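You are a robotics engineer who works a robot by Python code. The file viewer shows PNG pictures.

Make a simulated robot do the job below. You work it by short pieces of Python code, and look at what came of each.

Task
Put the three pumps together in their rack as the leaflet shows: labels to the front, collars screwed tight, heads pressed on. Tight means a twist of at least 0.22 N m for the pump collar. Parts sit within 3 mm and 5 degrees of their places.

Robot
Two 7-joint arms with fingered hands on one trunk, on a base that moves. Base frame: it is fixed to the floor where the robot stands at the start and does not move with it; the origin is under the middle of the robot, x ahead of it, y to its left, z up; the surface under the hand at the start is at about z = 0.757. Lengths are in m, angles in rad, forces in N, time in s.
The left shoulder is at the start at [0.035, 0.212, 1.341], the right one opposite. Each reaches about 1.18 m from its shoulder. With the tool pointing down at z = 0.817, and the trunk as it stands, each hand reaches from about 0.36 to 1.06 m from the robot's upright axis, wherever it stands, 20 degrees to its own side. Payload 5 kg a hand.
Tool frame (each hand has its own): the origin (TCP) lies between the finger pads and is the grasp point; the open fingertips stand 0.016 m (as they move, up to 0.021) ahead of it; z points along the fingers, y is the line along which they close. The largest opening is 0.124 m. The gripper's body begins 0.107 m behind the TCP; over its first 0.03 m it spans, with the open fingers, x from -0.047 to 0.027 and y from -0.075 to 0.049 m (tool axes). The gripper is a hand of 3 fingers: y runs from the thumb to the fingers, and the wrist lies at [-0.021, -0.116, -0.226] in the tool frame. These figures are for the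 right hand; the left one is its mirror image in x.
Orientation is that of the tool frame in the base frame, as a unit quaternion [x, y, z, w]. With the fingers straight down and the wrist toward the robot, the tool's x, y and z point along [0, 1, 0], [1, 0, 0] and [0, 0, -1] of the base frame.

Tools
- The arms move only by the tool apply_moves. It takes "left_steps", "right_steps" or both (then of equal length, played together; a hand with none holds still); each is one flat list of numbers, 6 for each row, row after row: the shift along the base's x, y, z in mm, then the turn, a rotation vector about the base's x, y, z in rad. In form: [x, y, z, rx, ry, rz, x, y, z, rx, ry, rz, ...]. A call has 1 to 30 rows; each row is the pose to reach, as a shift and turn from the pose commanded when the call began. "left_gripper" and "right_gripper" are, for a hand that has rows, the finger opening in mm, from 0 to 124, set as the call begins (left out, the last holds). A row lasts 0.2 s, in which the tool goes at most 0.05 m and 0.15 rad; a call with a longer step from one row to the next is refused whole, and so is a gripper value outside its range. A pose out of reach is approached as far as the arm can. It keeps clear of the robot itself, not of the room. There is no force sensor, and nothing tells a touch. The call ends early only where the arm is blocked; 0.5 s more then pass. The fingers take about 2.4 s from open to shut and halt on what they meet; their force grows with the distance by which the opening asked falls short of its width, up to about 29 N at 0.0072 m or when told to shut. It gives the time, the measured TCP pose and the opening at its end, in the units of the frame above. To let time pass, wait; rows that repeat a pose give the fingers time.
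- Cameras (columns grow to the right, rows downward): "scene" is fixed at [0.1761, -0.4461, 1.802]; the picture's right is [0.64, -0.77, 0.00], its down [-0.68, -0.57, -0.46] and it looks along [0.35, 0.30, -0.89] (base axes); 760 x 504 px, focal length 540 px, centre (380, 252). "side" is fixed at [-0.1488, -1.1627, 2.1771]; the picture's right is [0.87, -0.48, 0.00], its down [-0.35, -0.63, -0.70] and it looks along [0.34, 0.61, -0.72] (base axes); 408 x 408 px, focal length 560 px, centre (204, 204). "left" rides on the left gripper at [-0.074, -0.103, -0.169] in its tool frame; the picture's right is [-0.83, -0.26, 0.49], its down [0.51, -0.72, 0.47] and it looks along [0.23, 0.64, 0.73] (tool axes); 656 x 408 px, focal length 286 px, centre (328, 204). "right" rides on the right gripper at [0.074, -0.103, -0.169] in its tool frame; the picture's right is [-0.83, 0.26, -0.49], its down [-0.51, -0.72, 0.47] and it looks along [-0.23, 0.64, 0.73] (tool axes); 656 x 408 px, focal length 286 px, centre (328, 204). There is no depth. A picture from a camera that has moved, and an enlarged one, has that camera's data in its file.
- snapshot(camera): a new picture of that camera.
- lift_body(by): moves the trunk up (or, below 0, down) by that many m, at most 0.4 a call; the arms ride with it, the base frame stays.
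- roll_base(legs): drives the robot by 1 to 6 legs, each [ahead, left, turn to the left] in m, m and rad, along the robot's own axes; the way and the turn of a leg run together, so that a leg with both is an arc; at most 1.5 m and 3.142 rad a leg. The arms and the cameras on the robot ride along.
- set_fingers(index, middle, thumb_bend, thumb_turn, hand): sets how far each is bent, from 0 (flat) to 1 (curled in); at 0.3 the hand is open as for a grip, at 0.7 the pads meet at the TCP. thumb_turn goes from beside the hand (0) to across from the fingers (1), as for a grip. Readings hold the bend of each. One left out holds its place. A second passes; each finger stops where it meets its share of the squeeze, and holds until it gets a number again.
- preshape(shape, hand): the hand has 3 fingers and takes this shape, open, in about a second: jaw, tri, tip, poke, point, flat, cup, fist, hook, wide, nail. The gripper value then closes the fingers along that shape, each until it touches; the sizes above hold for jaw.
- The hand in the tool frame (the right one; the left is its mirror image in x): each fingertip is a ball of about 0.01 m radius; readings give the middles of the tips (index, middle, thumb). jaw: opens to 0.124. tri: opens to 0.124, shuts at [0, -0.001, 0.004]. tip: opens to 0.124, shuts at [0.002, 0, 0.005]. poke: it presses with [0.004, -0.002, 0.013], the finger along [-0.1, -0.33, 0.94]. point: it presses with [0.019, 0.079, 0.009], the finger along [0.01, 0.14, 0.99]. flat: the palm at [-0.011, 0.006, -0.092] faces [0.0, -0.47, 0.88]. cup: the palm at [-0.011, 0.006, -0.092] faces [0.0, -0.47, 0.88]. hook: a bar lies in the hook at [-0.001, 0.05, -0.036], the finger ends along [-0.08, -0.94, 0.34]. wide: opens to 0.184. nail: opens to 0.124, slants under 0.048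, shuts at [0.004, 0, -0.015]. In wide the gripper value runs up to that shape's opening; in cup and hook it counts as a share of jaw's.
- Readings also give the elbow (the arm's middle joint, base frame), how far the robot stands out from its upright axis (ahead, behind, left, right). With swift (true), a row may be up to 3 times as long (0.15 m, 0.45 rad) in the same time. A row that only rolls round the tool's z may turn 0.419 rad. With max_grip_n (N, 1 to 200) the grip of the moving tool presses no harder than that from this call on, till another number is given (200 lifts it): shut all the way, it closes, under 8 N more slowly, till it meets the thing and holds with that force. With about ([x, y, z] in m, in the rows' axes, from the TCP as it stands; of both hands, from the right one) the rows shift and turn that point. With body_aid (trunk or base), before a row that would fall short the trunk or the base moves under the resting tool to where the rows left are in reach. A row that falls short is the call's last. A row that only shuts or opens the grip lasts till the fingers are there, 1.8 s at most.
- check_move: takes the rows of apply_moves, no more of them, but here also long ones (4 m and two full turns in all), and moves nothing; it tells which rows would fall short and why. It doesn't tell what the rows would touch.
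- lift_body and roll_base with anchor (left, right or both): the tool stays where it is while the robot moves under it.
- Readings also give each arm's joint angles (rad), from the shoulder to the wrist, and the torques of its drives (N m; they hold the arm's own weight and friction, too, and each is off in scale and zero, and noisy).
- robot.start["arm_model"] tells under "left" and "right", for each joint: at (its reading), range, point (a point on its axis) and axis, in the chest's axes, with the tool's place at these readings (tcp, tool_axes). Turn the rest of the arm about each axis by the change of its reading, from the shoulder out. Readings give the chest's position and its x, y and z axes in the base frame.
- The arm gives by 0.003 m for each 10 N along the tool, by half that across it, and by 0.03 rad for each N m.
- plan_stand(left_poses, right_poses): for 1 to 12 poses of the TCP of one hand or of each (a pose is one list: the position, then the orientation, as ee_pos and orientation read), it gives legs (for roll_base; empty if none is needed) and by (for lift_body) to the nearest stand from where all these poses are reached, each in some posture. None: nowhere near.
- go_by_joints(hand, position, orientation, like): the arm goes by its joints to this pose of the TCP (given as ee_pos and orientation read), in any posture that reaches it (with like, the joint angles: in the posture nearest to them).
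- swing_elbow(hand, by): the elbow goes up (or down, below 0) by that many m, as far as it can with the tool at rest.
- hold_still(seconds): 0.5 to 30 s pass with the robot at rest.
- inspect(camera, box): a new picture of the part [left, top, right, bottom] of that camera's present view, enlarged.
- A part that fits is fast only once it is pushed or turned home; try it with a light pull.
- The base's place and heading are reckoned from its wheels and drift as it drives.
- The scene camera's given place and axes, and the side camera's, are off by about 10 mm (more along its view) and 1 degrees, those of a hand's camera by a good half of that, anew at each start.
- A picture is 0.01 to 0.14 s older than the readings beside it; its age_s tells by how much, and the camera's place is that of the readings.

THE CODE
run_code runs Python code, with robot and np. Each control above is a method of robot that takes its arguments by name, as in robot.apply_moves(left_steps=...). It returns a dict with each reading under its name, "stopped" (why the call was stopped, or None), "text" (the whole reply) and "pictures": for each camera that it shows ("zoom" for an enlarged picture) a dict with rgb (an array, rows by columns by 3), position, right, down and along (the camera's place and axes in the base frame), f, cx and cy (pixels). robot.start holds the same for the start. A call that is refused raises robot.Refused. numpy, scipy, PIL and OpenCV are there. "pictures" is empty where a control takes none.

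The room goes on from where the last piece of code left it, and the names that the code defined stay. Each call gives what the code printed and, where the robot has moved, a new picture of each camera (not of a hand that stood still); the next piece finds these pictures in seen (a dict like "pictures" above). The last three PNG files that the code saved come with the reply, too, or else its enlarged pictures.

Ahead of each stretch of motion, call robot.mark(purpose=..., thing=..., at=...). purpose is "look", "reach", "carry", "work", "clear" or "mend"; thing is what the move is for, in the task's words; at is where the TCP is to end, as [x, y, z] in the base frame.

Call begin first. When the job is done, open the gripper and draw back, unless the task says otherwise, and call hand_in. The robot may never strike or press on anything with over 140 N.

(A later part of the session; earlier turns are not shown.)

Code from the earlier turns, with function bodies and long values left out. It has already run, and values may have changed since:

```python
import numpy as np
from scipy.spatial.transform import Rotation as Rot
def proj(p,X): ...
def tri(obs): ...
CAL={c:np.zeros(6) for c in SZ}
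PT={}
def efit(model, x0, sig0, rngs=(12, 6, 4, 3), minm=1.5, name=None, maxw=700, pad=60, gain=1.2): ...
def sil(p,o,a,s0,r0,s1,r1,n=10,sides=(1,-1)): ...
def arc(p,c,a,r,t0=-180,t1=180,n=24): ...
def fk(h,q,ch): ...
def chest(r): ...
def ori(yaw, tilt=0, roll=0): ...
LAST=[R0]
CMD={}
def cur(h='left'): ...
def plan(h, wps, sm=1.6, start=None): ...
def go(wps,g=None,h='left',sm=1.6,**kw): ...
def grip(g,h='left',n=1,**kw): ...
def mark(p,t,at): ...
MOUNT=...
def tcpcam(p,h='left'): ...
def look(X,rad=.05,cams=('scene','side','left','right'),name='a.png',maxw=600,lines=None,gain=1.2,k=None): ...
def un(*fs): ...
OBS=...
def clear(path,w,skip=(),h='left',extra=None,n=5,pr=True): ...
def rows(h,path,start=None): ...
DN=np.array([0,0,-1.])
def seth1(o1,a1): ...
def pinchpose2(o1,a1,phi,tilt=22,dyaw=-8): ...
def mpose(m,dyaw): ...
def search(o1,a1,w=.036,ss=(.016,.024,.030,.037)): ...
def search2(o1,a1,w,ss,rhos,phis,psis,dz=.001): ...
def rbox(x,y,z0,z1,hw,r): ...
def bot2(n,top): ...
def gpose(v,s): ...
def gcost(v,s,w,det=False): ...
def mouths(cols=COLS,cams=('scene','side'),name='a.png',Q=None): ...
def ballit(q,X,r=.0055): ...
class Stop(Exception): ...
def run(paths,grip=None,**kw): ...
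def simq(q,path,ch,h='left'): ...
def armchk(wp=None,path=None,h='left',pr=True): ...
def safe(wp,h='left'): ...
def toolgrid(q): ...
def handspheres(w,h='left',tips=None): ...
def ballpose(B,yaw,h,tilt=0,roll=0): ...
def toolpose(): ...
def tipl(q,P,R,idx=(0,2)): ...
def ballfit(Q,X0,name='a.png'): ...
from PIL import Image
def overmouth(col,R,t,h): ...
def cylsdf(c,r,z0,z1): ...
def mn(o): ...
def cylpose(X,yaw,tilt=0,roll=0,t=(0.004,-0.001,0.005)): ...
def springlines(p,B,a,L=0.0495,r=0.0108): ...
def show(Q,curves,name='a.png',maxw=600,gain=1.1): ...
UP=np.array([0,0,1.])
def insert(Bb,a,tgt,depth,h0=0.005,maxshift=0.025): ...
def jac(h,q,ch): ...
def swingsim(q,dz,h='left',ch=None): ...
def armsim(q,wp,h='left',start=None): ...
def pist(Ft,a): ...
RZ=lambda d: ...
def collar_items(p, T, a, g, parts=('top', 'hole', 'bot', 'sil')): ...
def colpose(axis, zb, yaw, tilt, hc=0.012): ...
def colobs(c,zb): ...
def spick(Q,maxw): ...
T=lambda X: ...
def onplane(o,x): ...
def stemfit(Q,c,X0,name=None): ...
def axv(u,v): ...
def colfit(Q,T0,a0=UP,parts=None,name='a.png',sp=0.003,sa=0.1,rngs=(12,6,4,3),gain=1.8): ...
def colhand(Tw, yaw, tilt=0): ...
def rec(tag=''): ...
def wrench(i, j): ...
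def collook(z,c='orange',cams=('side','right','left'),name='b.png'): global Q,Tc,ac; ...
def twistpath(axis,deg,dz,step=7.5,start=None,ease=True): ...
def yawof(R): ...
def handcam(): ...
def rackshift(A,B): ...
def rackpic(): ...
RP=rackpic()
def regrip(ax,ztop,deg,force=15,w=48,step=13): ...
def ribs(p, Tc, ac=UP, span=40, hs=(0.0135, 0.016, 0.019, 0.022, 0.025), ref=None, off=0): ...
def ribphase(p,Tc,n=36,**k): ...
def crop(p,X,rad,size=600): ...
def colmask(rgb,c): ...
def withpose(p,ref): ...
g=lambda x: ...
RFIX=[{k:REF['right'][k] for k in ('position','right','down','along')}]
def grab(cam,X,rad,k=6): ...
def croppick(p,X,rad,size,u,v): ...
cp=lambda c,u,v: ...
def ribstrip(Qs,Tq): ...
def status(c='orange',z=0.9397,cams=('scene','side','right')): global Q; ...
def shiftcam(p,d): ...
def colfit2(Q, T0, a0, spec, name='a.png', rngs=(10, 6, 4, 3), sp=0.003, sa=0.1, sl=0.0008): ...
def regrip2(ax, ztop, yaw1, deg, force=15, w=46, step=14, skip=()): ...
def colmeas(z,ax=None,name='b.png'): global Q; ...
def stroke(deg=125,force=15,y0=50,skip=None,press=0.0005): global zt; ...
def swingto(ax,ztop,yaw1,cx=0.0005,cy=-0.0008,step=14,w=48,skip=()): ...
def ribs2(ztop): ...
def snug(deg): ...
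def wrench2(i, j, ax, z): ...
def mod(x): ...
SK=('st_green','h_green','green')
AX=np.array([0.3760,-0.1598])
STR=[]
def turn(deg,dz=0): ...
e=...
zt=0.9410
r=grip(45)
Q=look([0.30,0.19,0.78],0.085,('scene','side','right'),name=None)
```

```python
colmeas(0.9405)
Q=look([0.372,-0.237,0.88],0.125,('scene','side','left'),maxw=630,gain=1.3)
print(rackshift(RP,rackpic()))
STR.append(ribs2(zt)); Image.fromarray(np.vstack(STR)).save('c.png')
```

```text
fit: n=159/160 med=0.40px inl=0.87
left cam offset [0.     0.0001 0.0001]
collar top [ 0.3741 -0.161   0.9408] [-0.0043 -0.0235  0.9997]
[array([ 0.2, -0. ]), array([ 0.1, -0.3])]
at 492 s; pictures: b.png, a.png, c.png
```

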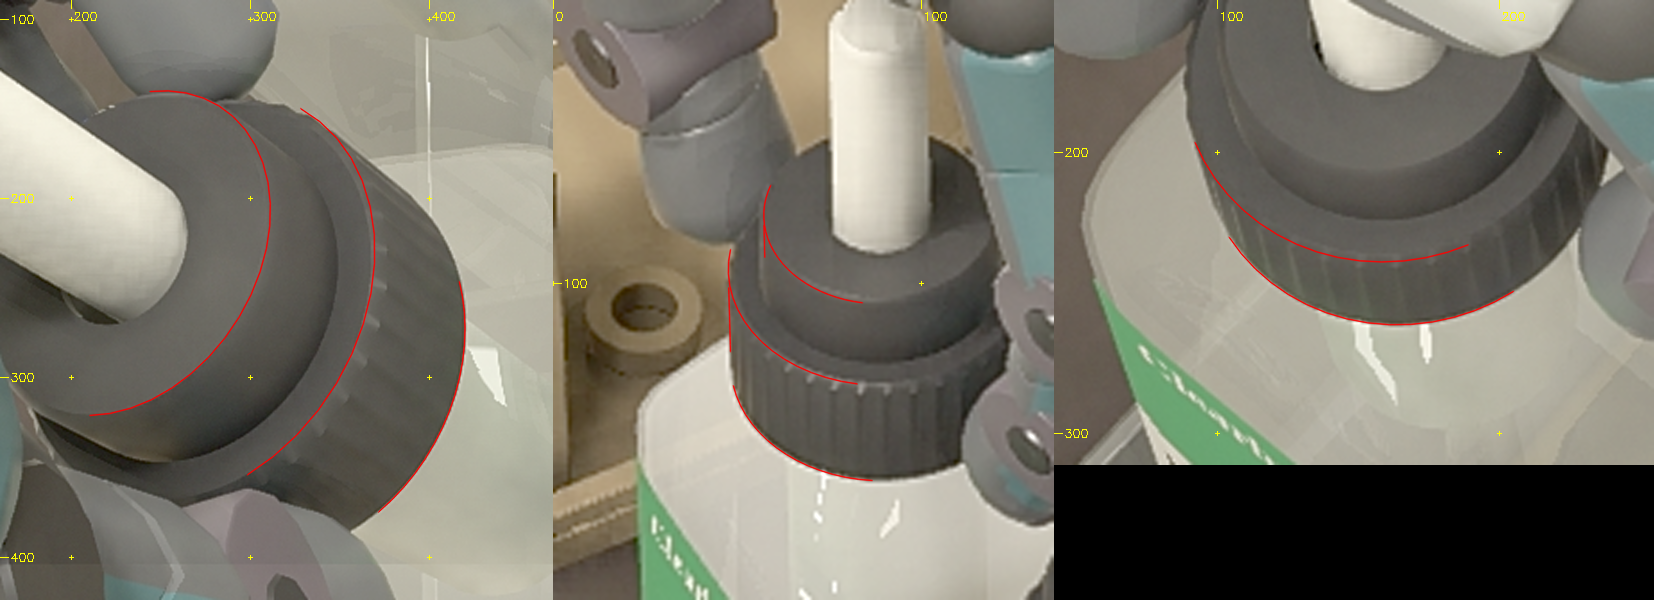

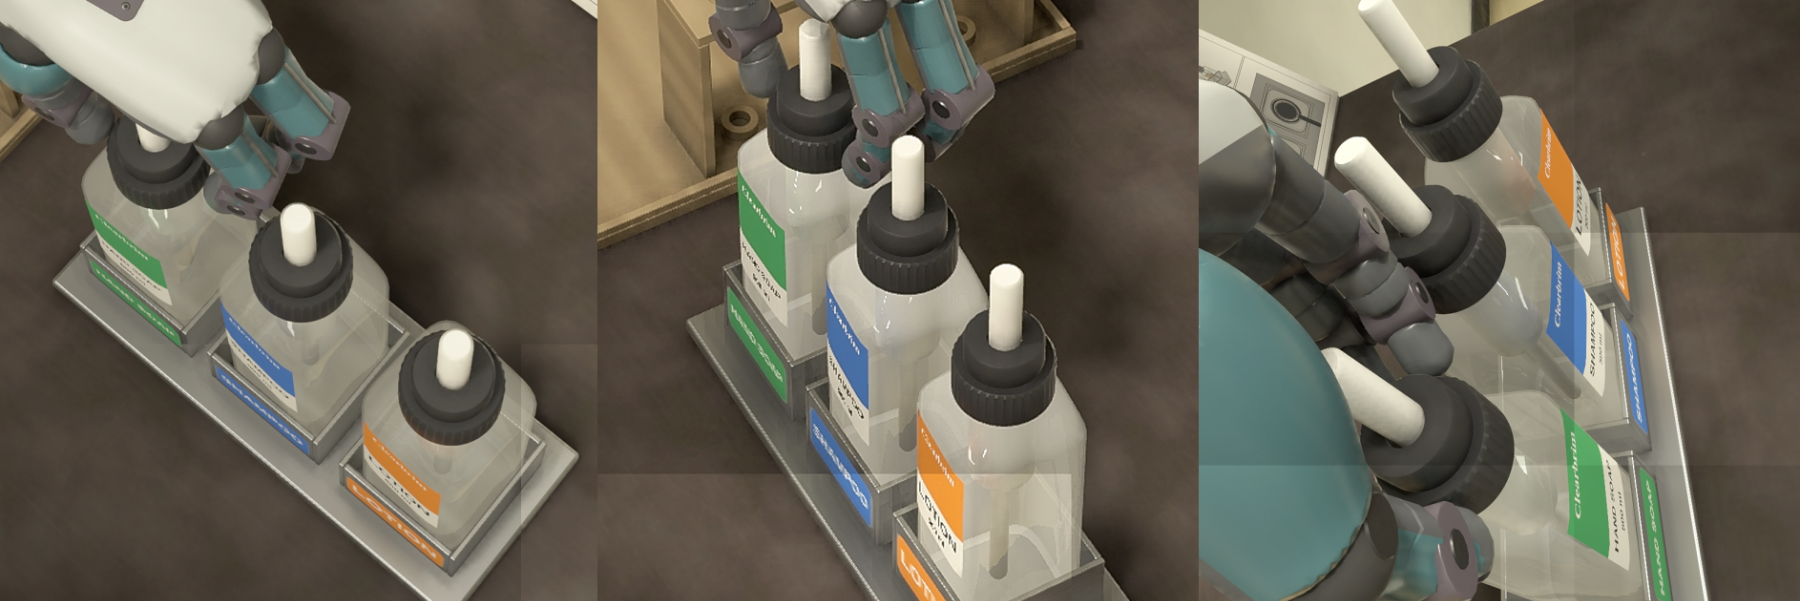

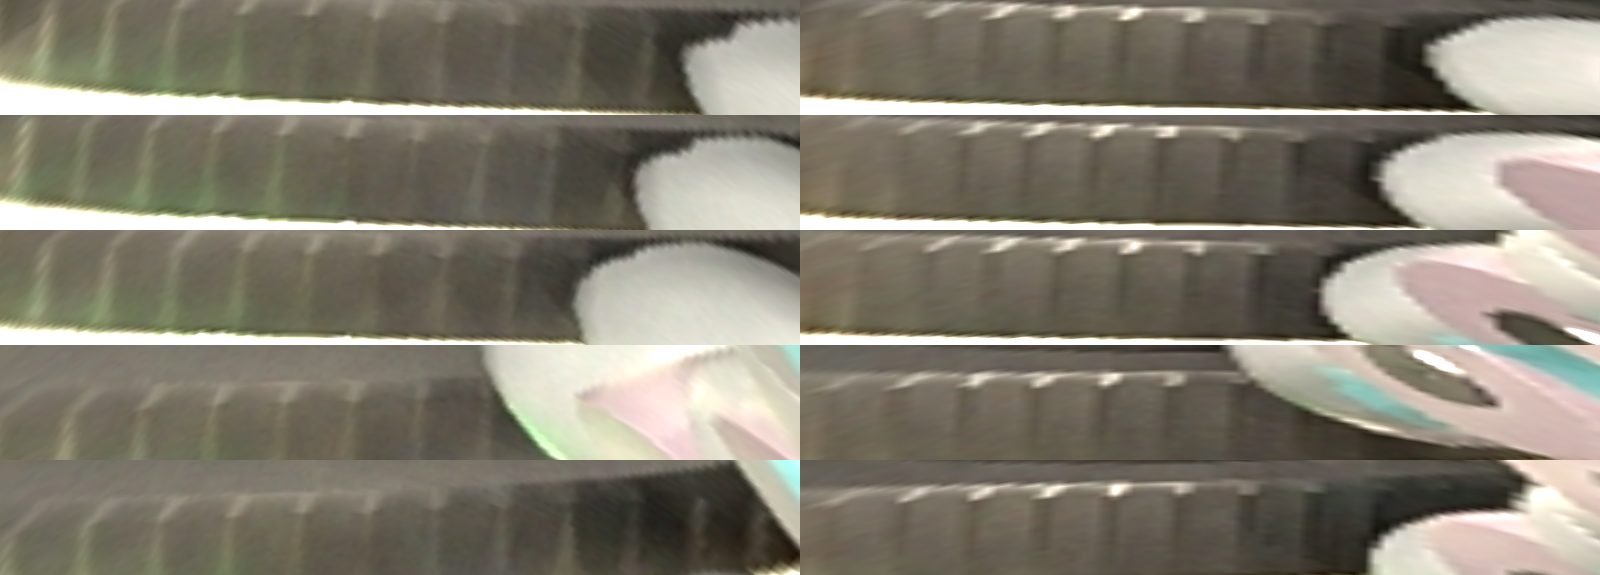

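```python
Q=look([0.30,0.19,0.78],0.085,('scene','side'),name=None)
pk=spick(Q,900)
pairs={'d1':((312,240),(1288,243)),'d2':((467,374),(1381,381)),'d3':((625,509),(1477,521)),
       'e1':((150,392),(1102,328)),'e2':((306,527),(1192,467)),'e3':((463,668),(1287,610)),
       't1':((145,431),(1079,364)),'t2':((299,567),(1171,504)),'t3':((456,706),(1264,649))}
for k,(a,b) in pairs.items():
    print(k,tri([pk('scene',*a),pk('side',*b)]))
```

```text
d1 (array([0.311 , 0.2375, 0.7915]), [np.float64(0.00020131027674184863), np.float64(0.00020131027674198668)])
d2 (array([0.3108, 0.1919, 0.7923]), [np.float64(0.00016891089449061136), np.float64(0.000168910894490567)])
d3 (array([0.3107, 0.1467, 0.7931]), [np.float64(0.00011314228432999872), np.float64(0.00011314228433018057)])
e1 (array([0.2705, 0.239 , 0.7863]), [np.float64(0.00022417211902746347), np.float64(0.00022417211902743862)])
e2 (array([0.2706, 0.1939, 0.7865]), [np.float64(3.7965823487735784e-06), np.float64(3.796582348443317e-06)])
e3 (array([0.2703, 0.1476, 0.7883]), [np.float64(0.0002743981142567122), np.float64(0.0002743981142568076)])
t1 (array([0.2647, 0.2375, 0.7803]), [np.float64(0.00020612578599908524), np.float64(0.00020612578599896726)])
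t2 (array([0.2647, 0.1921, 0.7809]), [np.float64(5.0657706598427074e-05), np.float64(5.0657706598355815e-05)])
t3 (array([0.2647, 0.1474, 0.7804]), [np.float64(2.1407547516998868e-05), np.float64(2.140754751703319e-05)])
at 492 s; pictures: 1929_zoom.png, 1930_zoom.png
```

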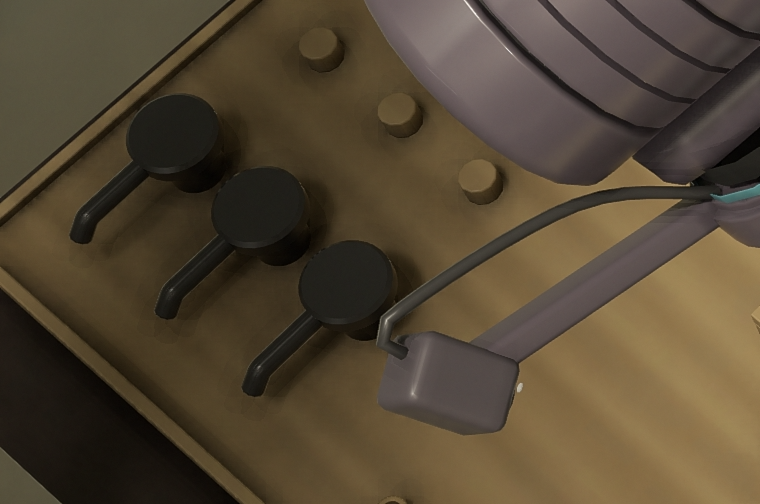

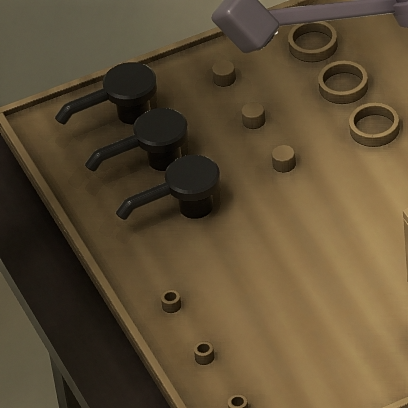

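```python
def mod(x):
    rd,td,rs,zb,zt_=x[6:11]; it=[]
    for i in range(3):
        T=np.r_[x[2*i:2*i+2],zt_]
        for c,p in Q.items():
            it+=arc(p,T-[0,0,0.0012],UP,rd,100,260,20)
            it+=arc(p,T-[0,0,td],UP,rd,-10,70,12)
            if (c=='side' and i==2): it+=arc(p,np.r_[T[:2],zb],UP,rs,-80,80,14); it+=sil(p,T,DN,0.019,rs,0.027,rs,8)
            elif i<2: it+=arc(p,np.r_[T[:2],zb],UP,rs,-70,20,10)
            s0=T+[-0.02,0,-x[11]]
            it+=sil(p,s0,np.array([-1,0,-x[13]]),0,x[12],0.017,x[12],8)
    return it
x0=[0.311,0.2372,0.3108,0.192,0.3107,0.1468,0.0165,0.008,0.010,0.7644,0.7925,0.005,0.004,0.0]
x=efit(mod,x0,[.001]*6+[.001,.002,.001,.001,.001,.002,.001,.05],rngs=(8,5,3),minm=0.5,name='a.png',maxw=900,gain=2.0,pad=20)
print(x)
```

```text
fit: n=356/358 med=0.23px inl=0.96
[0.3107 0.2365 0.3106 0.1917 0.3105 0.1468 0.0159 0.0071 0.0094 0.7652 0.7937 0.0049 0.0036 0.0292]
at 492 s; pictures: a.png
```

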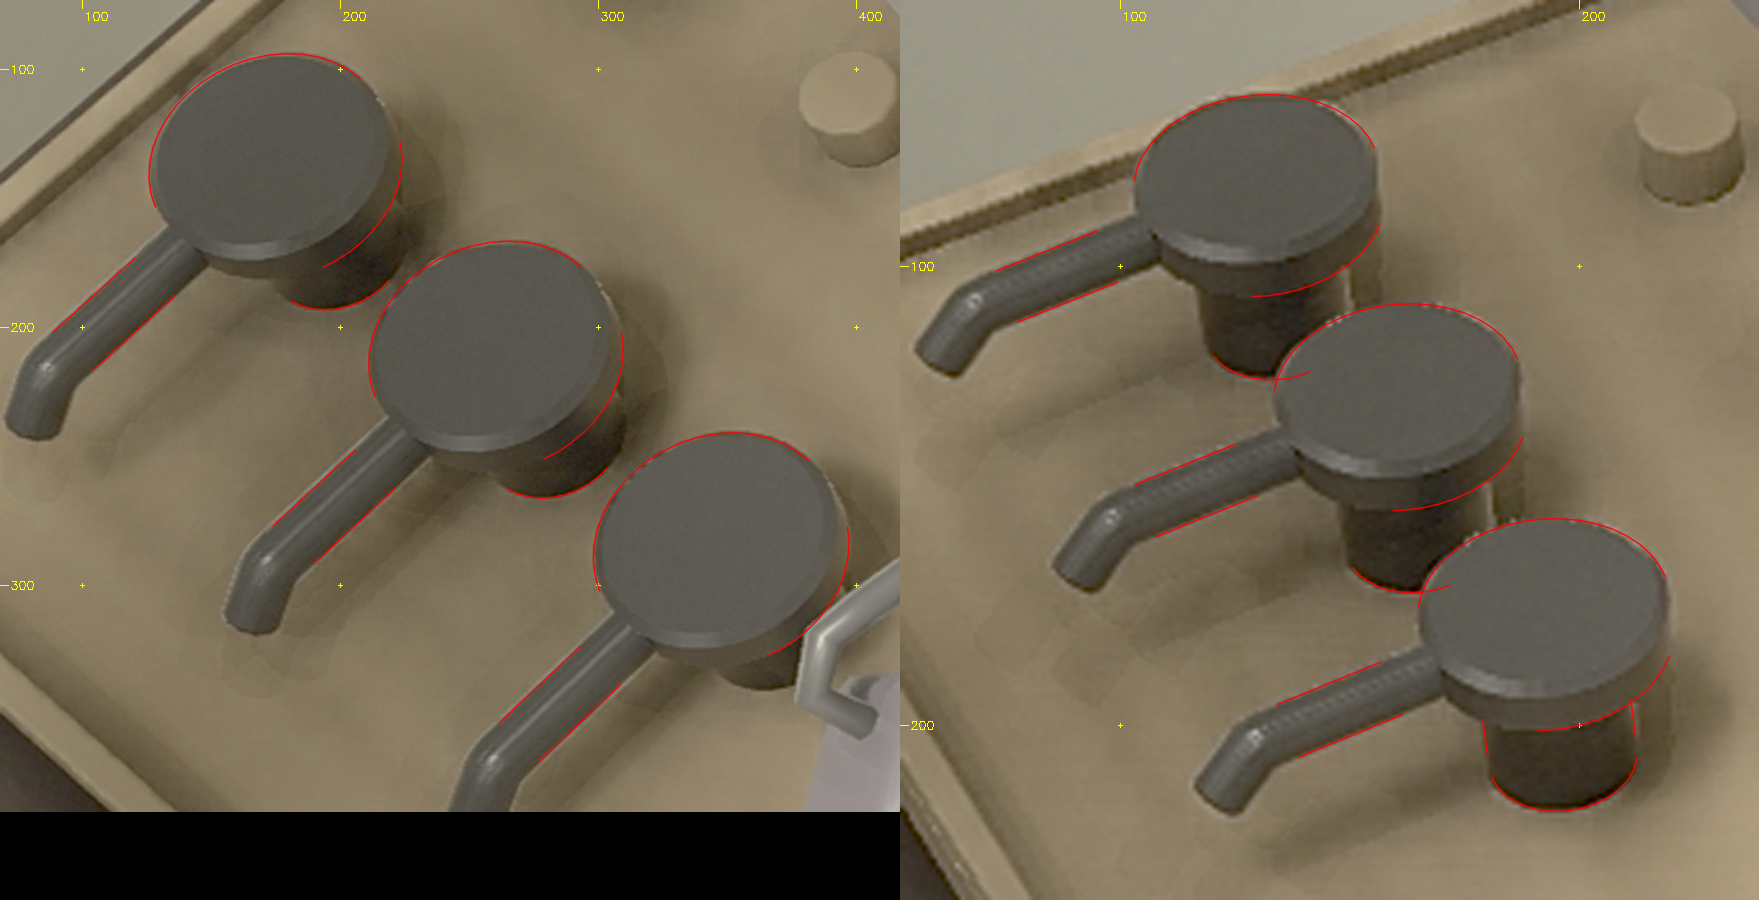

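```python
HG=dict(rd=0.0159,td=0.0073,rs=0.0094,H=0.029)
for i,k in enumerate(('hd1','hd2','hd3')): PT[k]=np.r_[x[2*i:2*i+2],0.7937]
print(MOUNT); print(CAL); print(CMD['right'])
```

```text
{'left': (array([-0.0743, -0.1032, -0.1686]), array([[-0.8304,  0.5067,  0.2317],
       [-0.2617, -0.7219,  0.6406],
       [ 0.4919,  0.4713,  0.7321]])), 'right': (array([ 0.0743, -0.1032, -0.1686]), array([[-0.8304, -0.5067, -0.2317],
       [ 0.2617, -0.7219,  0.6406],
       [-0.4919,  0.4713,  0.7321]]))}
{'scene': array([-0.0014, -0.003 ,  0.0103, -0.0106,  0.0102,  0.004 ]), 'side': array([-0.0013, -0.0003,  0.0008,  0.004 , -0.0066,  0.0078]), 'left': array([ 0.0035,  0.0031,  0.0052, -0.0014,  0.0043, -0.0035]), 'right': array([-0.0055, -0.0001,  0.0058, -0.0045,  0.0064,  0.0005])}
(array([ 0.42, -0.56,  0.96]), array([[-0.9848,  0.1736, -0.    ],
       [ 0.1736,  0.9848, -0.    ],
       [ 0.    , -0.    , -1.    ]]))
at 492 s; pictures: none, as the robot has not moved
```

```python
def headobs(T,disc=True):
    T=np.array(T); f=cylsdf(T,HG['rd'],T[2]-HG['td'],T[2]); g=cylsdf(T,HG['rs'],T[2]-HG['H'],T[2])
    def seg_(X,a,b,r):
        d=b-a; t=np.clip((X-a)@d/(d@d),0,1); return np.linalg.norm(X-a-t[...,None]*d,axis=-1)-r
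    def sd(X):
        s=np.minimum(seg_(X,T+[-0.015,0,-0.005],T+[-0.040,0,-0.006],0.0037),seg_(X,T+[-0.040,0,-0.006],T+[-0.046,0,-0.013],0.0037))
        return np.minimum(s,np.minimum(f(X),g(X))) if disc else s
    return sd
for k in ('hd1','hd2','hd3'): OBS[k]=headobs(PT[k])
def headpose(T,yaw,tilt=0,hc=0.0045,cx=-0.003):
    # fingertip centres hc below the disc's top
    R=ori(yaw,tilt); return np.array(T)-[0,0,hc]-R@np.array([cx,-0.001,0.004]),R
O0=dict(OBS)
for k in ('hd1','hd2','hd3'):
    OBS['spout']=headobs(PT[k],False)
    for w in (0.024,0.038):
        s=''
        for yaw in range(36,66,4):
            P,R=headpose(PT[k],yaw)
            o=clear([(P+[0,0,dz],R) for dz in np.arange(0,0.1,0.005)],w,skip=(k,),h='right',pr=False)
            s+=f'{yaw}:{o[0][0]*1000:.0f}({o[0][1]}),{o[1][0]*1000:.0f}({o[1][1]}) '
        print(k,w,s)
    OBS.pop(k)
OBS.clear(); OBS.update(O0)
ch=chest(LAST[0]); qr=np.array(LAST[0]['right_joint angles'])
for k in ('hd1','hd3'):
    Pg,Rg=headpose(PT[k],48)
    wp=[([0.33,-0.45,1.06],ori(60)),([0.28,-0.15,1.06],ori(50)),([0.30,0.1,0.95],Rg),(Pg+[0,0,0.05],Rg),(Pg,Rg)]
    path=plan('right',wp); o=simq(qr,path,ch,'right')
    print(k,all(x[1] for x in o))
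    for x_ in o[::5]+o[-1:]: print('  ',x_[0].round(2),'elbow',x_[2][3].round(2),'wrist',x_[2][5].round(2))
    armchk(wp,h='right'); clear(path,0.04,h='right',skip=(k,))
```

```text
hd1 0.024 36:-4(spout),12(hd2) 40:-2(spout),11(hd2) 44:-1(spout),9(hd2) 48:-0(spout),7(hd2) 52:1(spout),5(hd2) 56:2(spout),4(hd2) 60:2(hd2),3(spout) 64:1(hd2),4(spout) 
hd1 0.038 36:0(spout),11(rim) 40:2(spout),10(rim) 44:4(spout),8(hd2) 48:5(spout),6(hd2) 52:4(hd2),7(spout) 56:2(hd2),8(spout) 60:-0(hd2),9(spout) 64:-2(hd2),9(rim) 
hd2 0.024 36:-4(spout),12(hd3) 40:-2(spout),10(hd3) 44:-1(spout),9(hd3) 48:-0(spout),7(hd3) 52:1(spout),5(hd3) 56:2(spout),4(hd3) 60:2(hd3),3(spout) 64:1(hd3),4(spout) 
hd2 0.038 36:0(spout),12(hd3) 40:2(spout),10(hd3) 44:4(spout),8(hd3) 48:5(spout),6(hd3) 52:4(hd3),7(spout) 56:2(hd3),8(spout) 60:-0(hd3),9(spout) 64:-2(hd3),10(spout) 
hd3 0.024 36:-4(spout),14(tray) 40:-2(spout),14(tray) 44:-1(spout),14(tray) 48:-0(spout),14(tray) 52:1(spout),14(tray) 56:2(spout),14(tray) 60:3(spout),14(tray) 64:4(spout),14(tray) 
hd3 0.038 36:0(spout),14(tray) 40:2(spout),14(tray) 44:4(spout),14(tray) 48:5(spout),14(tray) 52:7(spout),14(tray) 56:8(spout),14(tray) 60:9(spout),14(tray) 64:10(spout),14(tray) 
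hd1 True
   [ 0.56  1.   -0.16  1.74  1.63 -1.52 -1.08] elbow [-0.02 -0.74  1.1 ] wrist [ 0.41 -0.67  1.19]
   [ 0.4   1.09 -0.03  2.26  1.49 -1.35 -0.34] elbow [-0.06 -0.76  1.13] wrist [ 0.29 -0.53  1.29]
   [ 0.74  0.79 -0.48  2.47  1.06 -1.54  0.2 ] elbow [ 0.06 -0.67  1.05] wrist [ 0.24 -0.34  1.29]
   [ 0.86  0.4  -0.87  2.37  0.63 -1.68  0.43] elbow [ 0.15 -0.5   0.98] wrist [ 0.23 -0.15  1.24]
   [ 0.85  0.11 -1.1   2.04  0.35 -1.55  0.48] elbow [ 0.15 -0.36  0.95] wrist [0.24 0.02 1.16]
   [ 0.8  -0.06 -1.23  1.63  0.2  -1.28  0.5 ] elbow [ 0.13 -0.28  0.94] wrist [0.25 0.14 1.03]
   [ 0.79 -0.06 -1.24  1.62  0.19 -1.25  0.5 ] elbow [ 0.13 -0.28  0.94] wrist [0.25 0.14 1.02]
arm: ok True elbow ymax -0.278 end [ 0.13 -0.28  0.94] forearm [('st_green', 89), ('green', 93)] q [ 0.79 -0.06 -1.24  1.62  0.19 -1.25  0.5 ]
clear: hd2 6mm(row26,s27), rim 10mm(row26,s0), tray 14mm(row26,s0), rings 18mm(row26,s13), table 22mm(row26,s0)
hd3 True
   [ 0.56  1.   -0.16  1.75  1.63 -1.52 -1.07] elbow [-0.02 -0.74  1.1 ] wrist [ 0.41 -0.67  1.19]
   [ 0.41  1.09 -0.04  2.27  1.48 -1.35 -0.33] elbow [-0.06 -0.76  1.13] wrist [ 0.28 -0.53  1.29]
   [ 0.75  0.77 -0.5   2.48  1.04 -1.55  0.22] elbow [ 0.07 -0.66  1.04] wrist [ 0.24 -0.33  1.29]
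   [ 0.86  0.38 -0.89  2.36  0.6  -1.67  0.43] elbow [ 0.15 -0.49  0.98] wrist [ 0.23 -0.14  1.24]
   [ 0.83  0.13 -1.12  2.02  0.34 -1.51  0.47] elbow [ 0.15 -0.37  0.95] wrist [0.24 0.02 1.14]
   [ 0.75  0.12 -1.19  1.8   0.24 -1.27  0.46] elbow [ 0.11 -0.36  0.93] wrist [0.25 0.05 1.02]
arm: ok True elbow ymax -0.360 end [ 0.11 -0.36  0.93] forearm [('green', 76), ('col_green', 76)] q [ 0.75  0.12 -1.19  1.8   0.24 -1.27  0.46]
clear: hd2 -7mm(row24,s1), tray 14mm(row24,s0), rings 18mm(row24,s13), table 22mm(row24,s0), hd1 30mm(row24,s4)
at 492 s; pictures: none, as the robot has not moved
```

```python
def armspheres(h,q,P,R,w=0.04):
    pts=fk(h,q,ch)[2]; S=handspheres(w,h); out=[np.c_[P+S[:,:3]@R.T,S[:,3]]]
    sh,el,wr=pts[1],pts[3],pts[5]
    rad=np.array([.085,.07,.07,.095,.10,.095,.065,.065])
    out.append(np.c_[np.array([el+(wr-el)*t for t in np.linspace(0,1,8)]),rad])
    out.append(np.c_[np.array([sh+(el-sh)*t for t in np.linspace(0.3,1,6)]),[.075]*6])
    return np.vstack(out)
def sdist(A,B): return (np.linalg.norm(A[:,None,:3]-B[None,:,:3],axis=-1)-A[:,None,3]-B[None,:,3]).min()
# the volume that the right arm sweeps
Pg,Rg=headpose(PT['hd1'],53)
wpR=[([0.33,-0.45,1.06],ori(60)),([0.28,-0.15,1.05],ori(53)),([0.30,0.1,0.93],Rg),(Pg+[0,0,0.05],Rg),(Pg,Rg),(Pg+[0,0,0.04],Rg),([0.32,0.0,1.0],Rg),([0.37,-0.15,1.03],Rg),([0.374,-0.16,0.99],Rg),([0.374,-0.31,1.03],Rg)]
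pathR=plan('right',wpR); oR=simq(qr,pathR,ch,'right')
SW=np.vstack([armspheres('right',x_[0],*p) for x_,p in zip(oR,pathR)])
ql=np.array(LAST[0]['left_joint angles']); P0=CMD['left'][0]
def camat(h,P,R):
    Rc=R@MOUNT[h][1]; return dict(position=P+R@MOUNT[h][0],right=Rc[:,0],down=Rc[:,1],along=Rc[:,2],f=286,cx=328,cy=204)
STM=np.array([[0.375,-0.16,0.98],[0.375,-0.2375,0.98],[0.375,-0.315,0.98]])
for P in ([0.56,0.0,1.0],[0.58,0.05,1.0],[0.60,0.0,0.95],[0.62,-0.05,0.95],[0.62,-0.08,0.90],[0.65,-0.05,0.92]):
  for yaw,tilt in ((-100,0),(-120,0),(-140,0),(-120,20)):
    P=np.array(P); R=ori(yaw,tilt)
    wp=[(np.r_[P0[:2],1.015],None,0.025),([0.45,-0.12,1.03],ori(-85)),(P,R)]
    path=plan('left',wp); o=simq(ql,path,ch,'left'); E=np.array([x_[2][3] for x_ in o])
    c=camat('left',P,R); cl=clear(path[8:],0.045,pr=False)[0]
    print(P,yaw,tilt,'ok',all(x_[1] for x_ in o),'ey %.2f'%E[:,1].max(),'R-dist %.3f'%sdist(armspheres('left',o[-1][0],P,R),SW),'cl %.3f'%cl[0],cl[1],'uv',proj(c,STM).round(0).tolist(),'d %.2f'%np.linalg.norm(c['position']-STM[1]))
```

```text
[0.56 0.   1.  ] -100 0 ok True ey 0.37 R-dist 0.112 cl 0.123 stand uv [[405.0, 52.0], [369.0, 36.0], [342.0, 23.0]] d 0.42
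[0.56 0.   1.  ] -120 0 ok True ey 0.36 R-dist 0.102 cl 0.117 wall uv [[336.0, 77.0], [300.0, 73.0], [272.0, 70.0]] d 0.44
[0.56 0.   1.  ] -140 0 ok True ey 0.36 R-dist 0.095 cl 0.091 wall uv [[280.0, 111.0], [244.0, 117.0], [214.0, 122.0]] d 0.46
[0.56 0.   1.  ] -120 20 ok True ey 0.38 R-dist 0.115 cl 0.082 wall uv [[367.0, 129.0], [338.0, 130.0], [317.0, 131.0]] d 0.48
[0.58 0.05 1.  ] -100 0 ok True ey 0.38 R-dist 0.147 cl 0.125 stand uv [[394.0, 29.0], [362.0, 17.0], [338.0, 8.0]] d 0.47
[0.58 0.05 1.  ] -120 0 ok True ey 0.37 R-dist 0.137 cl 0.097 wall uv [[321.0, 63.0], [289.0, 61.0], [264.0, 60.0]] d 0.49
[0.58 0.05 1.  ] -140 0 ok True ey 0.36 R-dist 0.129 cl 0.071 wall uv [[262.0, 105.0], [229.0, 111.0], [203.0, 116.0]] d 0.51
[0.58 0.05 1.  ] -120 20 ok True ey 0.39 R-dist 0.138 cl 0.062 wall uv [[356.0, 121.0], [331.0, 124.0], [312.0, 125.0]] d 0.53
[0.6  0.   0.95] -100 0 ok True ey 0.36 R-dist 0.124 cl 0.079 stand uv [[424.0, -24.0], [380.0, -30.0], [349.0, -34.0]] d 0.41
[0.6  0.   0.95] -120 0 ok True ey 0.36 R-dist 0.126 cl 0.076 stand uv [[336.0, 15.0], [297.0, 19.0], [267.0, 22.0]] d 0.44
[0.6  0.   0.95] -140 0 ok True ey 0.36 R-dist 0.111 cl 0.051 wall uv [[268.0, 58.0], [231.0, 71.0], [201.0, 81.0]] d 0.46
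[0.6  0.   0.95] -120 20 ok True ey 0.37 R-dist 0.088 cl 0.042 wall uv [[368.0, 79.0], [338.0, 88.0], [316.0, 94.0]] d 0.48
[ 0.62 -0.05  0.95] -100 0 ok True ey 0.35 R-dist 0.118 cl 0.092 wall uv [[483.0, -36.0], [423.0, -41.0], [381.0, -44.0]] d 0.38
[ 0.62 -0.05  0.95] -120 0 ok True ey 0.35 R-dist 0.108 cl 0.057 wall uv [[381.0, -3.0], [331.0, 4.0], [294.0, 10.0]] d 0.41
[ 0.62 -0.05  0.95] -140 0 ok True ey 0.35 R-dist 0.083 cl 0.031 wall uv [[305.0, 37.0], [260.0, 52.0], [226.0, 65.0]] d 0.44
[ 0.62 -0.05  0.95] -120 20 ok True ey 0.36 R-dist 0.057 cl 0.022 wall uv [[404.0, 61.0], [366.0, 74.0], [338.0, 83.0]] d 0.45
[ 0.62 -0.08  0.9 ] -100 0 ok True ey 0.35 R-dist 0.091 cl 0.061 stand uv [[513.0, -123.0], [431.0, -109.0], [379.0, -100.0]] d 0.34
[ 0.62 -0.08  0.9 ] -120 0 ok True ey 0.35 R-dist 0.072 cl 0.057 wall uv [[387.0, -69.0], [326.0, -48.0], [284.0, -34.0]] d 0.38
[ 0.62 -0.08  0.9 ] -140 0 ok True ey 0.35 R-dist 0.044 cl 0.031 wall uv [[299.0, -18.0], [249.0, 8.0], [210.0, 28.0]] d 0.40
[ 0.62 -0.08  0.9 ] -120 20 ok True ey 0.36 R-dist 0.016 cl 0.022 wall uv [[404.0, 10.0], [360.0, 33.0], [330.0, 50.0]] d 0.42
[ 0.65 -0.05  0.92] -100 0 ok True ey 0.35 R-dist 0.103 cl 0.062 wall uv [[514.0, -112.0], [441.0, -102.0], [393.0, -95.0]] d 0.39
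[ 0.65 -0.05  0.92] -120 0 ok True ey 0.35 R-dist 0.071 cl 0.027 wall uv [[387.0, -58.0], [333.0, -41.0], [295.0, -29.0]] d 0.42
[ 0.65 -0.05  0.92] -140 0 ok True ey 0.35 R-dist 0.037 cl 0.001 wall uv [[299.0, -6.0], [254.0, 16.0], [219.0, 33.0]] d 0.45
[ 0.65 -0.05  0.92] -120 20 ok True ey 0.36 R-dist -0.006 cl -0.008 wall uv [[409.0, 23.0], [369.0, 42.0], [340.0, 56.0]] d 0.46
at 492 s; pictures: none, as the robot has not moved
```

```python
PL=np.array([0.595,0.03,1.0]); RL=ori(-108)
wpL=[(np.r_[P0[:2],1.015],None,0.025),([0.45,-0.12,1.03],ori(-85)),(PL,RL)]
pathL=plan('left',wpL)
Pg,Rg=headpose(PT['hd1'],52,cx=-0.002)
wpR=[([0.33,-0.45,1.05],ori(62)),([0.27,-0.15,1.04],ori(53)),([0.295,0.12,0.92],Rg),(Pg+[0,0,0.075],Rg),(Pg+[0,0,0.035],Rg,0.025)]
pathR=plan('right',wpR)
pathR=[CMD['right']]*3+pathR
pathL2=pathL+[pathL[-1]]*(len(pathR)-len(pathL))
oL=simq(ql,pathL2,ch,'left'); oR=simq(qr,pathR,ch,'right')
print(len(pathL),len(pathR),[round(sdist(armspheres('left',oL[max(0,i-1)][0],*pathL2[max(0,i-1)]),armspheres('right',oR[i][0],*pathR[i],w=0.08)),2) for i in range(len(pathR))])
clear(pathL,0.045,skip=('green','col_green','h_green')); clear(pathR,0.07,h='right')
print(armchk(path=pathL),armchk(path=pathR,h='right'))
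print(robot.check_move(left_steps=rows('left',pathL2[3:][:30]),right_steps=rows('right',pathR[3:][:30]))['text'][:400])
```

```text
13 29 [np.float64(0.26), np.float64(0.26), np.float64(0.26), np.float64(0.25), np.float64(0.23), np.float64(0.21), np.float64(0.21), np.float64(0.22), np.float64(0.22), np.float64(0.23), np.float64(0.24), np.float64(0.25), np.float64(0.26), np.float64(0.26), np.float64(0.24), np.float64(0.23), np.float64(0.22), np.float64(0.21), np.float64(0.21), np.float64(0.21), np.float64(0.2), np.float64(0.2), np.float64(0.18), np.float64(0.17), np.float64(0.15), np.float64(0.14), np.float64(0.14), np.float64(0.16), np.float64(0.16)]
clear: st_blue 8mm(row0,s8), blue 8mm(row0,s4), col_blue 10mm(row0,s4), h_blue 12mm(row0,s4), st_green 15mm(row0,s26)
clear: hd2 24mm(row28,s26), hd1 32mm(row28,s26), rim 44mm(row28,s0), rings 45mm(row28,s13), hd3 46mm(row28,s26)
arm: ok True elbow ymax 0.369 end [0.28 0.34 1.34] forearm [('wall', 99), ('st_green', 149)] q [ 1.86  0.65 -1.88  1.26  2.35 -1.18 -1.51]
arm: ok True elbow ymax -0.272 end [ 0.13 -0.27  0.94] forearm [('st_green', 89), ('green', 95)] q [ 0.79 -0.07 -1.18  1.66  0.25 -1.3   0.39]
True True
every row is in reach
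left fingertips at the last pose, as now bent (base frame): [[0.579, 0.002, 0.995], [0.602, -0.006, 0.995], [0.607, 0.062, 0.996]]
right fingertips at the last pose, as now bent (base frame): [[0.348, 0.302, 0.824], [0.368, 0.287, 0.823], [0.267, 0.183, 0.826]]
at 492 s; pictures: scene, side
```

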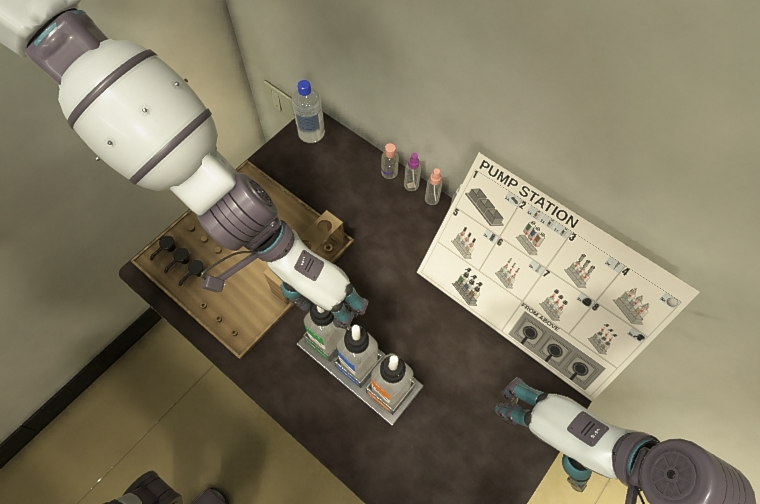

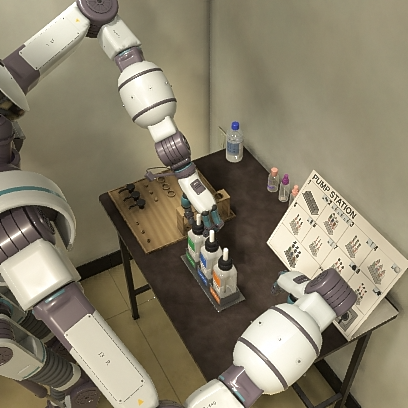

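```python
RFIX[0]=None
run({'left':pathL2[:3]})
mark('reach','pump head for the green bottle',Pg)
r=run({'left':pathL2[3:],'right':pathR[3:]},{'right':40}); print(r['right_elbow'],r['right_fingertips'])
Q=look(PT['hd1']-[0.005,0,0.0],0.05,('scene','side','right'),maxw=600,gain=1.8)
```

```text
left t=493.3 stopped None pos [ 0.3776 -0.1623  0.9802] err mm [ 1.8 -1.6  0. ] rot err [ 0.0026 -0.0036  0.0039] w 0.0442 q [ 2.19  0.54 -2.32  2.11  1.15 -0.34  0.57]
   elbow [0.2813, 0.3077, 1.4643] out [0.638, 0.26, 0.528, 0.7]
left t=499.0 stopped None pos [0.5963 0.0302 1.0002] err mm [1.3 0.2 0.2] rot err [-0.0009 -0.0059  0.001 ] w 0.0442 q [ 1.82  0.66 -1.81  1.26  2.3  -1.21 -1.49]
right t=499.0 stopped None pos [0.3098 0.2395 0.8278] err mm [ 0.1  0.9 -0.4] rot err [0.     0.     0.0014] w 0.0395 q [ 0.93 -0.03 -1.32  1.66  0.33 -1.26  0.54]
   elbow [0.2743, 0.3488, 1.328] out [0.872, 0.26, 0.565, 0.28]
[0.1737, -0.292, 0.9725] [[0.0072, 0.0286, 0.0045], [-0.0164, 0.0304, 0.005], [-0.0004, -0.0317, 0.0038]]
at 499 s; pictures: scene, right, left, side, a.png
```

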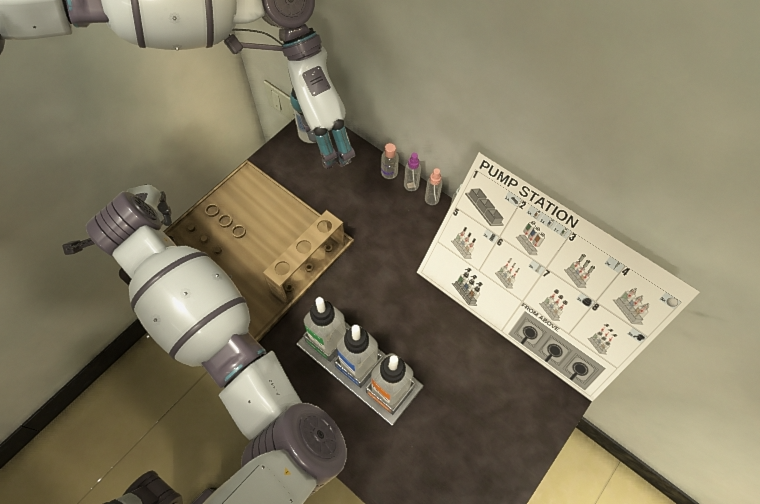

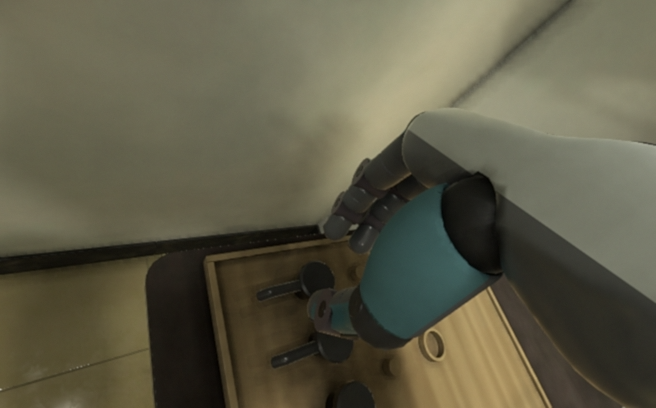

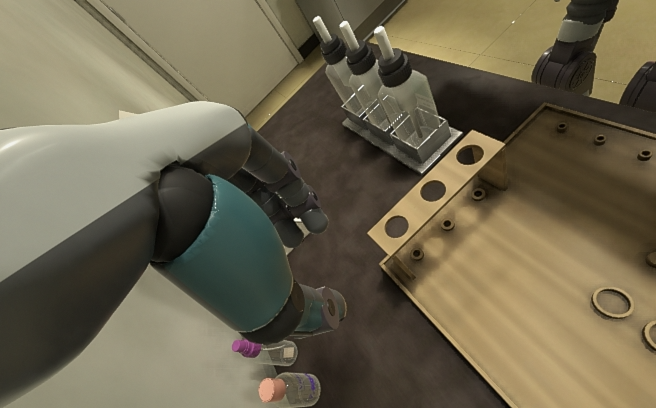

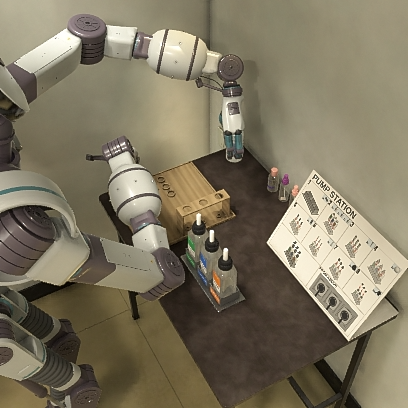

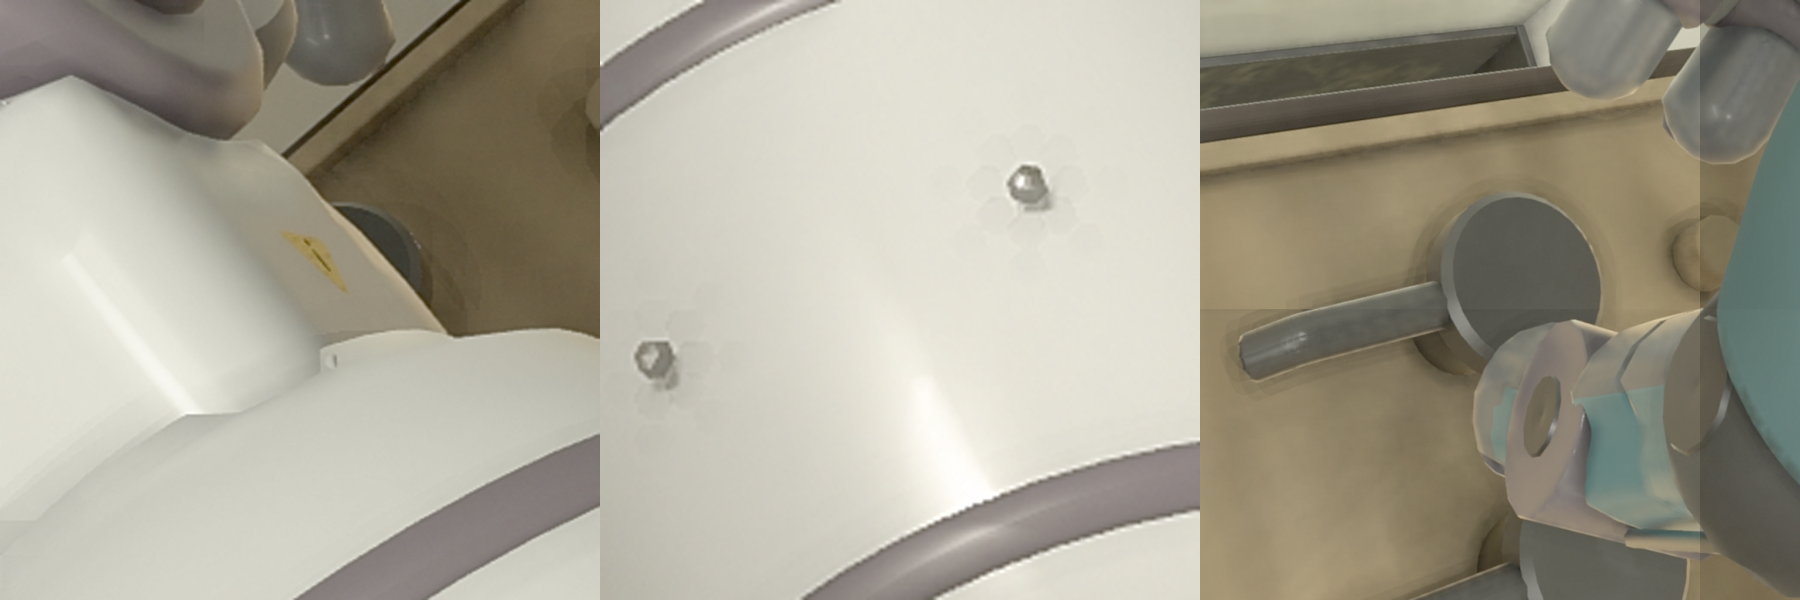

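```python
def toolposeR():
    p=robot.inspect(camera='right',box=[0,0,656,408])['pictures']['zoom']; Pc,Rc=tcpcam(p,'right'); Pm,Rm=cur('right')
    return (Pc+Pm+CMD['right'][0])/3,Rot.from_matrix([Rc,Rm,CMD['right'][1]]).mean().as_matrix()
Pt,Rt=toolposeR()
Q=look(PT['hd1']+[0,0,0.015],0.06,('right',),name=None); p=Q['right']
def headitems(p,T,Rh,parts):
    a=Rh[:,2]; it=[]
    for s in parts:
        if s[0]=='top': it+=arc(p,T,a,HG['rd']-0.0011,s[1],s[2],24)
        if s[0]=='edge': it+=arc(p,T-a*0.0011,a,HG['rd'],s[1],s[2],20)
        if s[0]=='low': it+=arc(p,T-a*HG['td'],a,HG['rd'],s[1],s[2],14)
        if s[0]=='bot': it+=arc(p,T-a*HG['H'],a,HG['rs'],s[1],s[2],14)
        if s[0]=='sil': it+=[sil(p,T,-a,s[2],HG['rs'],HG['H']-0.001,HG['rs'],8)[s[1]]]
        if s[0]=='spout': it+=sil(p,T+Rh@[-0.02,0,-0.0049],Rh@np.array([-1,0,-0.03]),0,0.0036,0.018,0.0036,10)
    return it
def mod(x): return headitems(p,np.r_[x[:2],0.7937],RZ(x[2]),[('top',120,330),('spout',)])
x=efit(mod,np.r_[PT['hd1'][:2],0],[.003,.003,3],rngs=(20,12,6,3),minm=0.5); print(x,PT['hd1'])
tips=Pt+np.array(LAST[0]['right_fingertips'])@Rt.T
cv=[it[1] for it in mod(x)]+[arc(p,t,np.array(p['position'])-t+[1e-4,0,0.01],0.01,n=40)[0][1] for t in tips]
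show(Q,cv,'a.png',1000,1.6)
print(Pt,CMD['right'][0])
```

```text
fit: n=43/44 med=1.31px inl=0.56
[ 0.3121  0.2383 -1.3195] [0.3107 0.2365 0.7937]
[0.3105 0.2394 0.8283] [0.3097 0.2386 0.8282]
at 499 s; pictures: a.png
```

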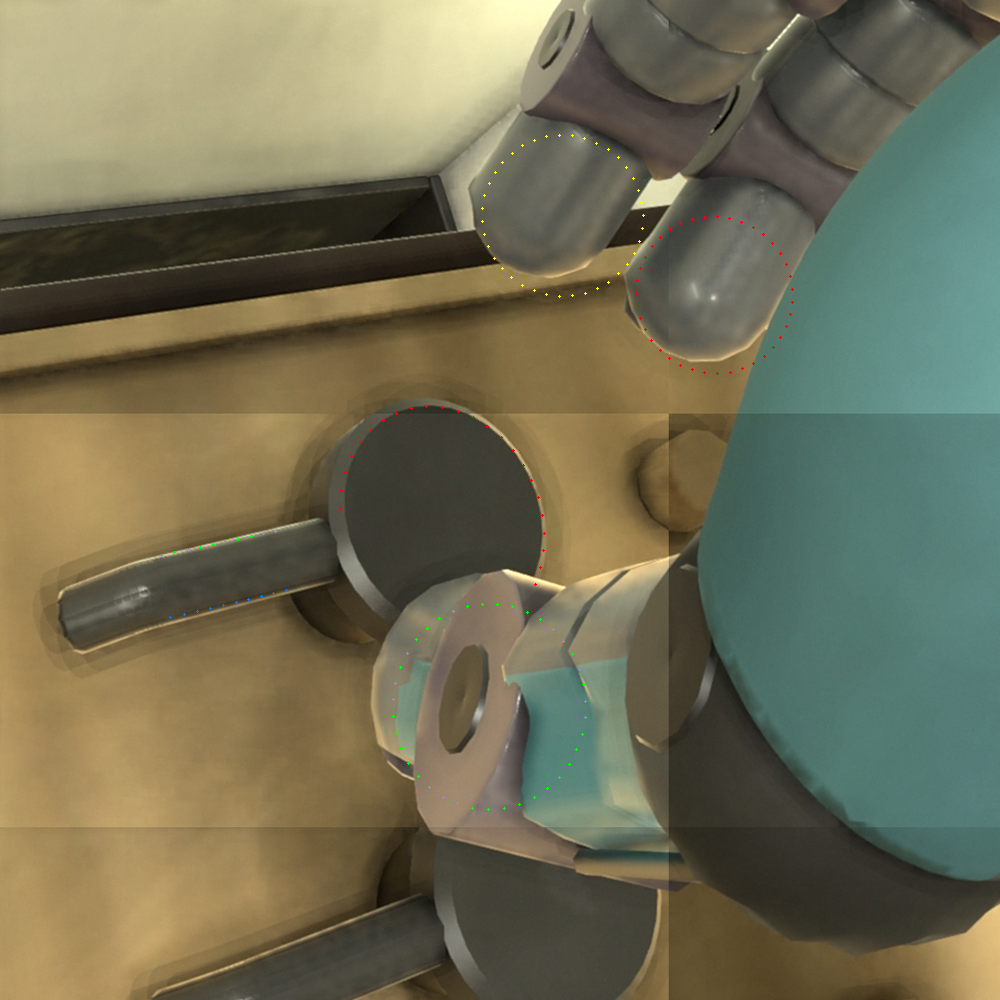

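```python
def headpose(T,yaw,tilt=0,hc=0.0045,cx=-0.003,cy=0.001):
    R=ori(yaw,tilt); return np.array(T)-[0,0,hc]-R@np.array([cx,cy,0.004]),R
Pg,Rg=headpose(PT['hd1']+[0.0008,0.0003,0],51,cx=-0.0025)
wp=[(Pg+[0,0,0.02],Rg,0.012),(Pg,Rg,0.008)]
clear(plan('right',wp),0.037,h='right',skip=('hd1',))
r=go(wp,g=37,h='right')
Q=look(PT['hd1']+[-0.005,0,0.0],0.05,('right',),maxw=800,gain=1.8,name='b.png')
r=grip(0,h='right',max_grip_n=7); print(r['right_fingertips'])
Q=look(PT['hd1']+[-0.005,0,0.0],0.05,('right',),maxw=800,gain=1.8)
```

```text
clear: hd2 3mm(row5,s27), rim 10mm(row5,s0), tray 14mm(row5,s0), rings 19mm(row5,s13), table 22mm(row5,s0)
right t=500.6 stopped None pos [0.3098 0.2394 0.7937] err mm [0.9 1.8 0.5] rot err [ 0.0012 -0.0026  0.0018] w 0.0377 q [ 0.91 -0.02 -1.34  1.61  0.3  -1.2   0.56]
   elbow [0.2743, 0.3488, 1.328] out [0.872, 0.26, 0.565, 0.28]
right t=501.7 stopped None pos [0.3097 0.2392 0.7937] err mm [0.8 1.6 0.5] rot err [ 0.0012 -0.0026  0.0018] w 0.0255 q [ 0.91 -0.02 -1.34  1.62  0.3  -1.2   0.56]
   elbow [0.2769, 0.3489, 1.3266] out [0.872, 0.26, 0.565, 0.28]
[[0.0088, 0.0233, 0.0055], [-0.0151, 0.0198, 0.0046], [0.0002, -0.0259, 0.004]]
at 502 s; pictures: scene, right, side, b.png, a.png
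```

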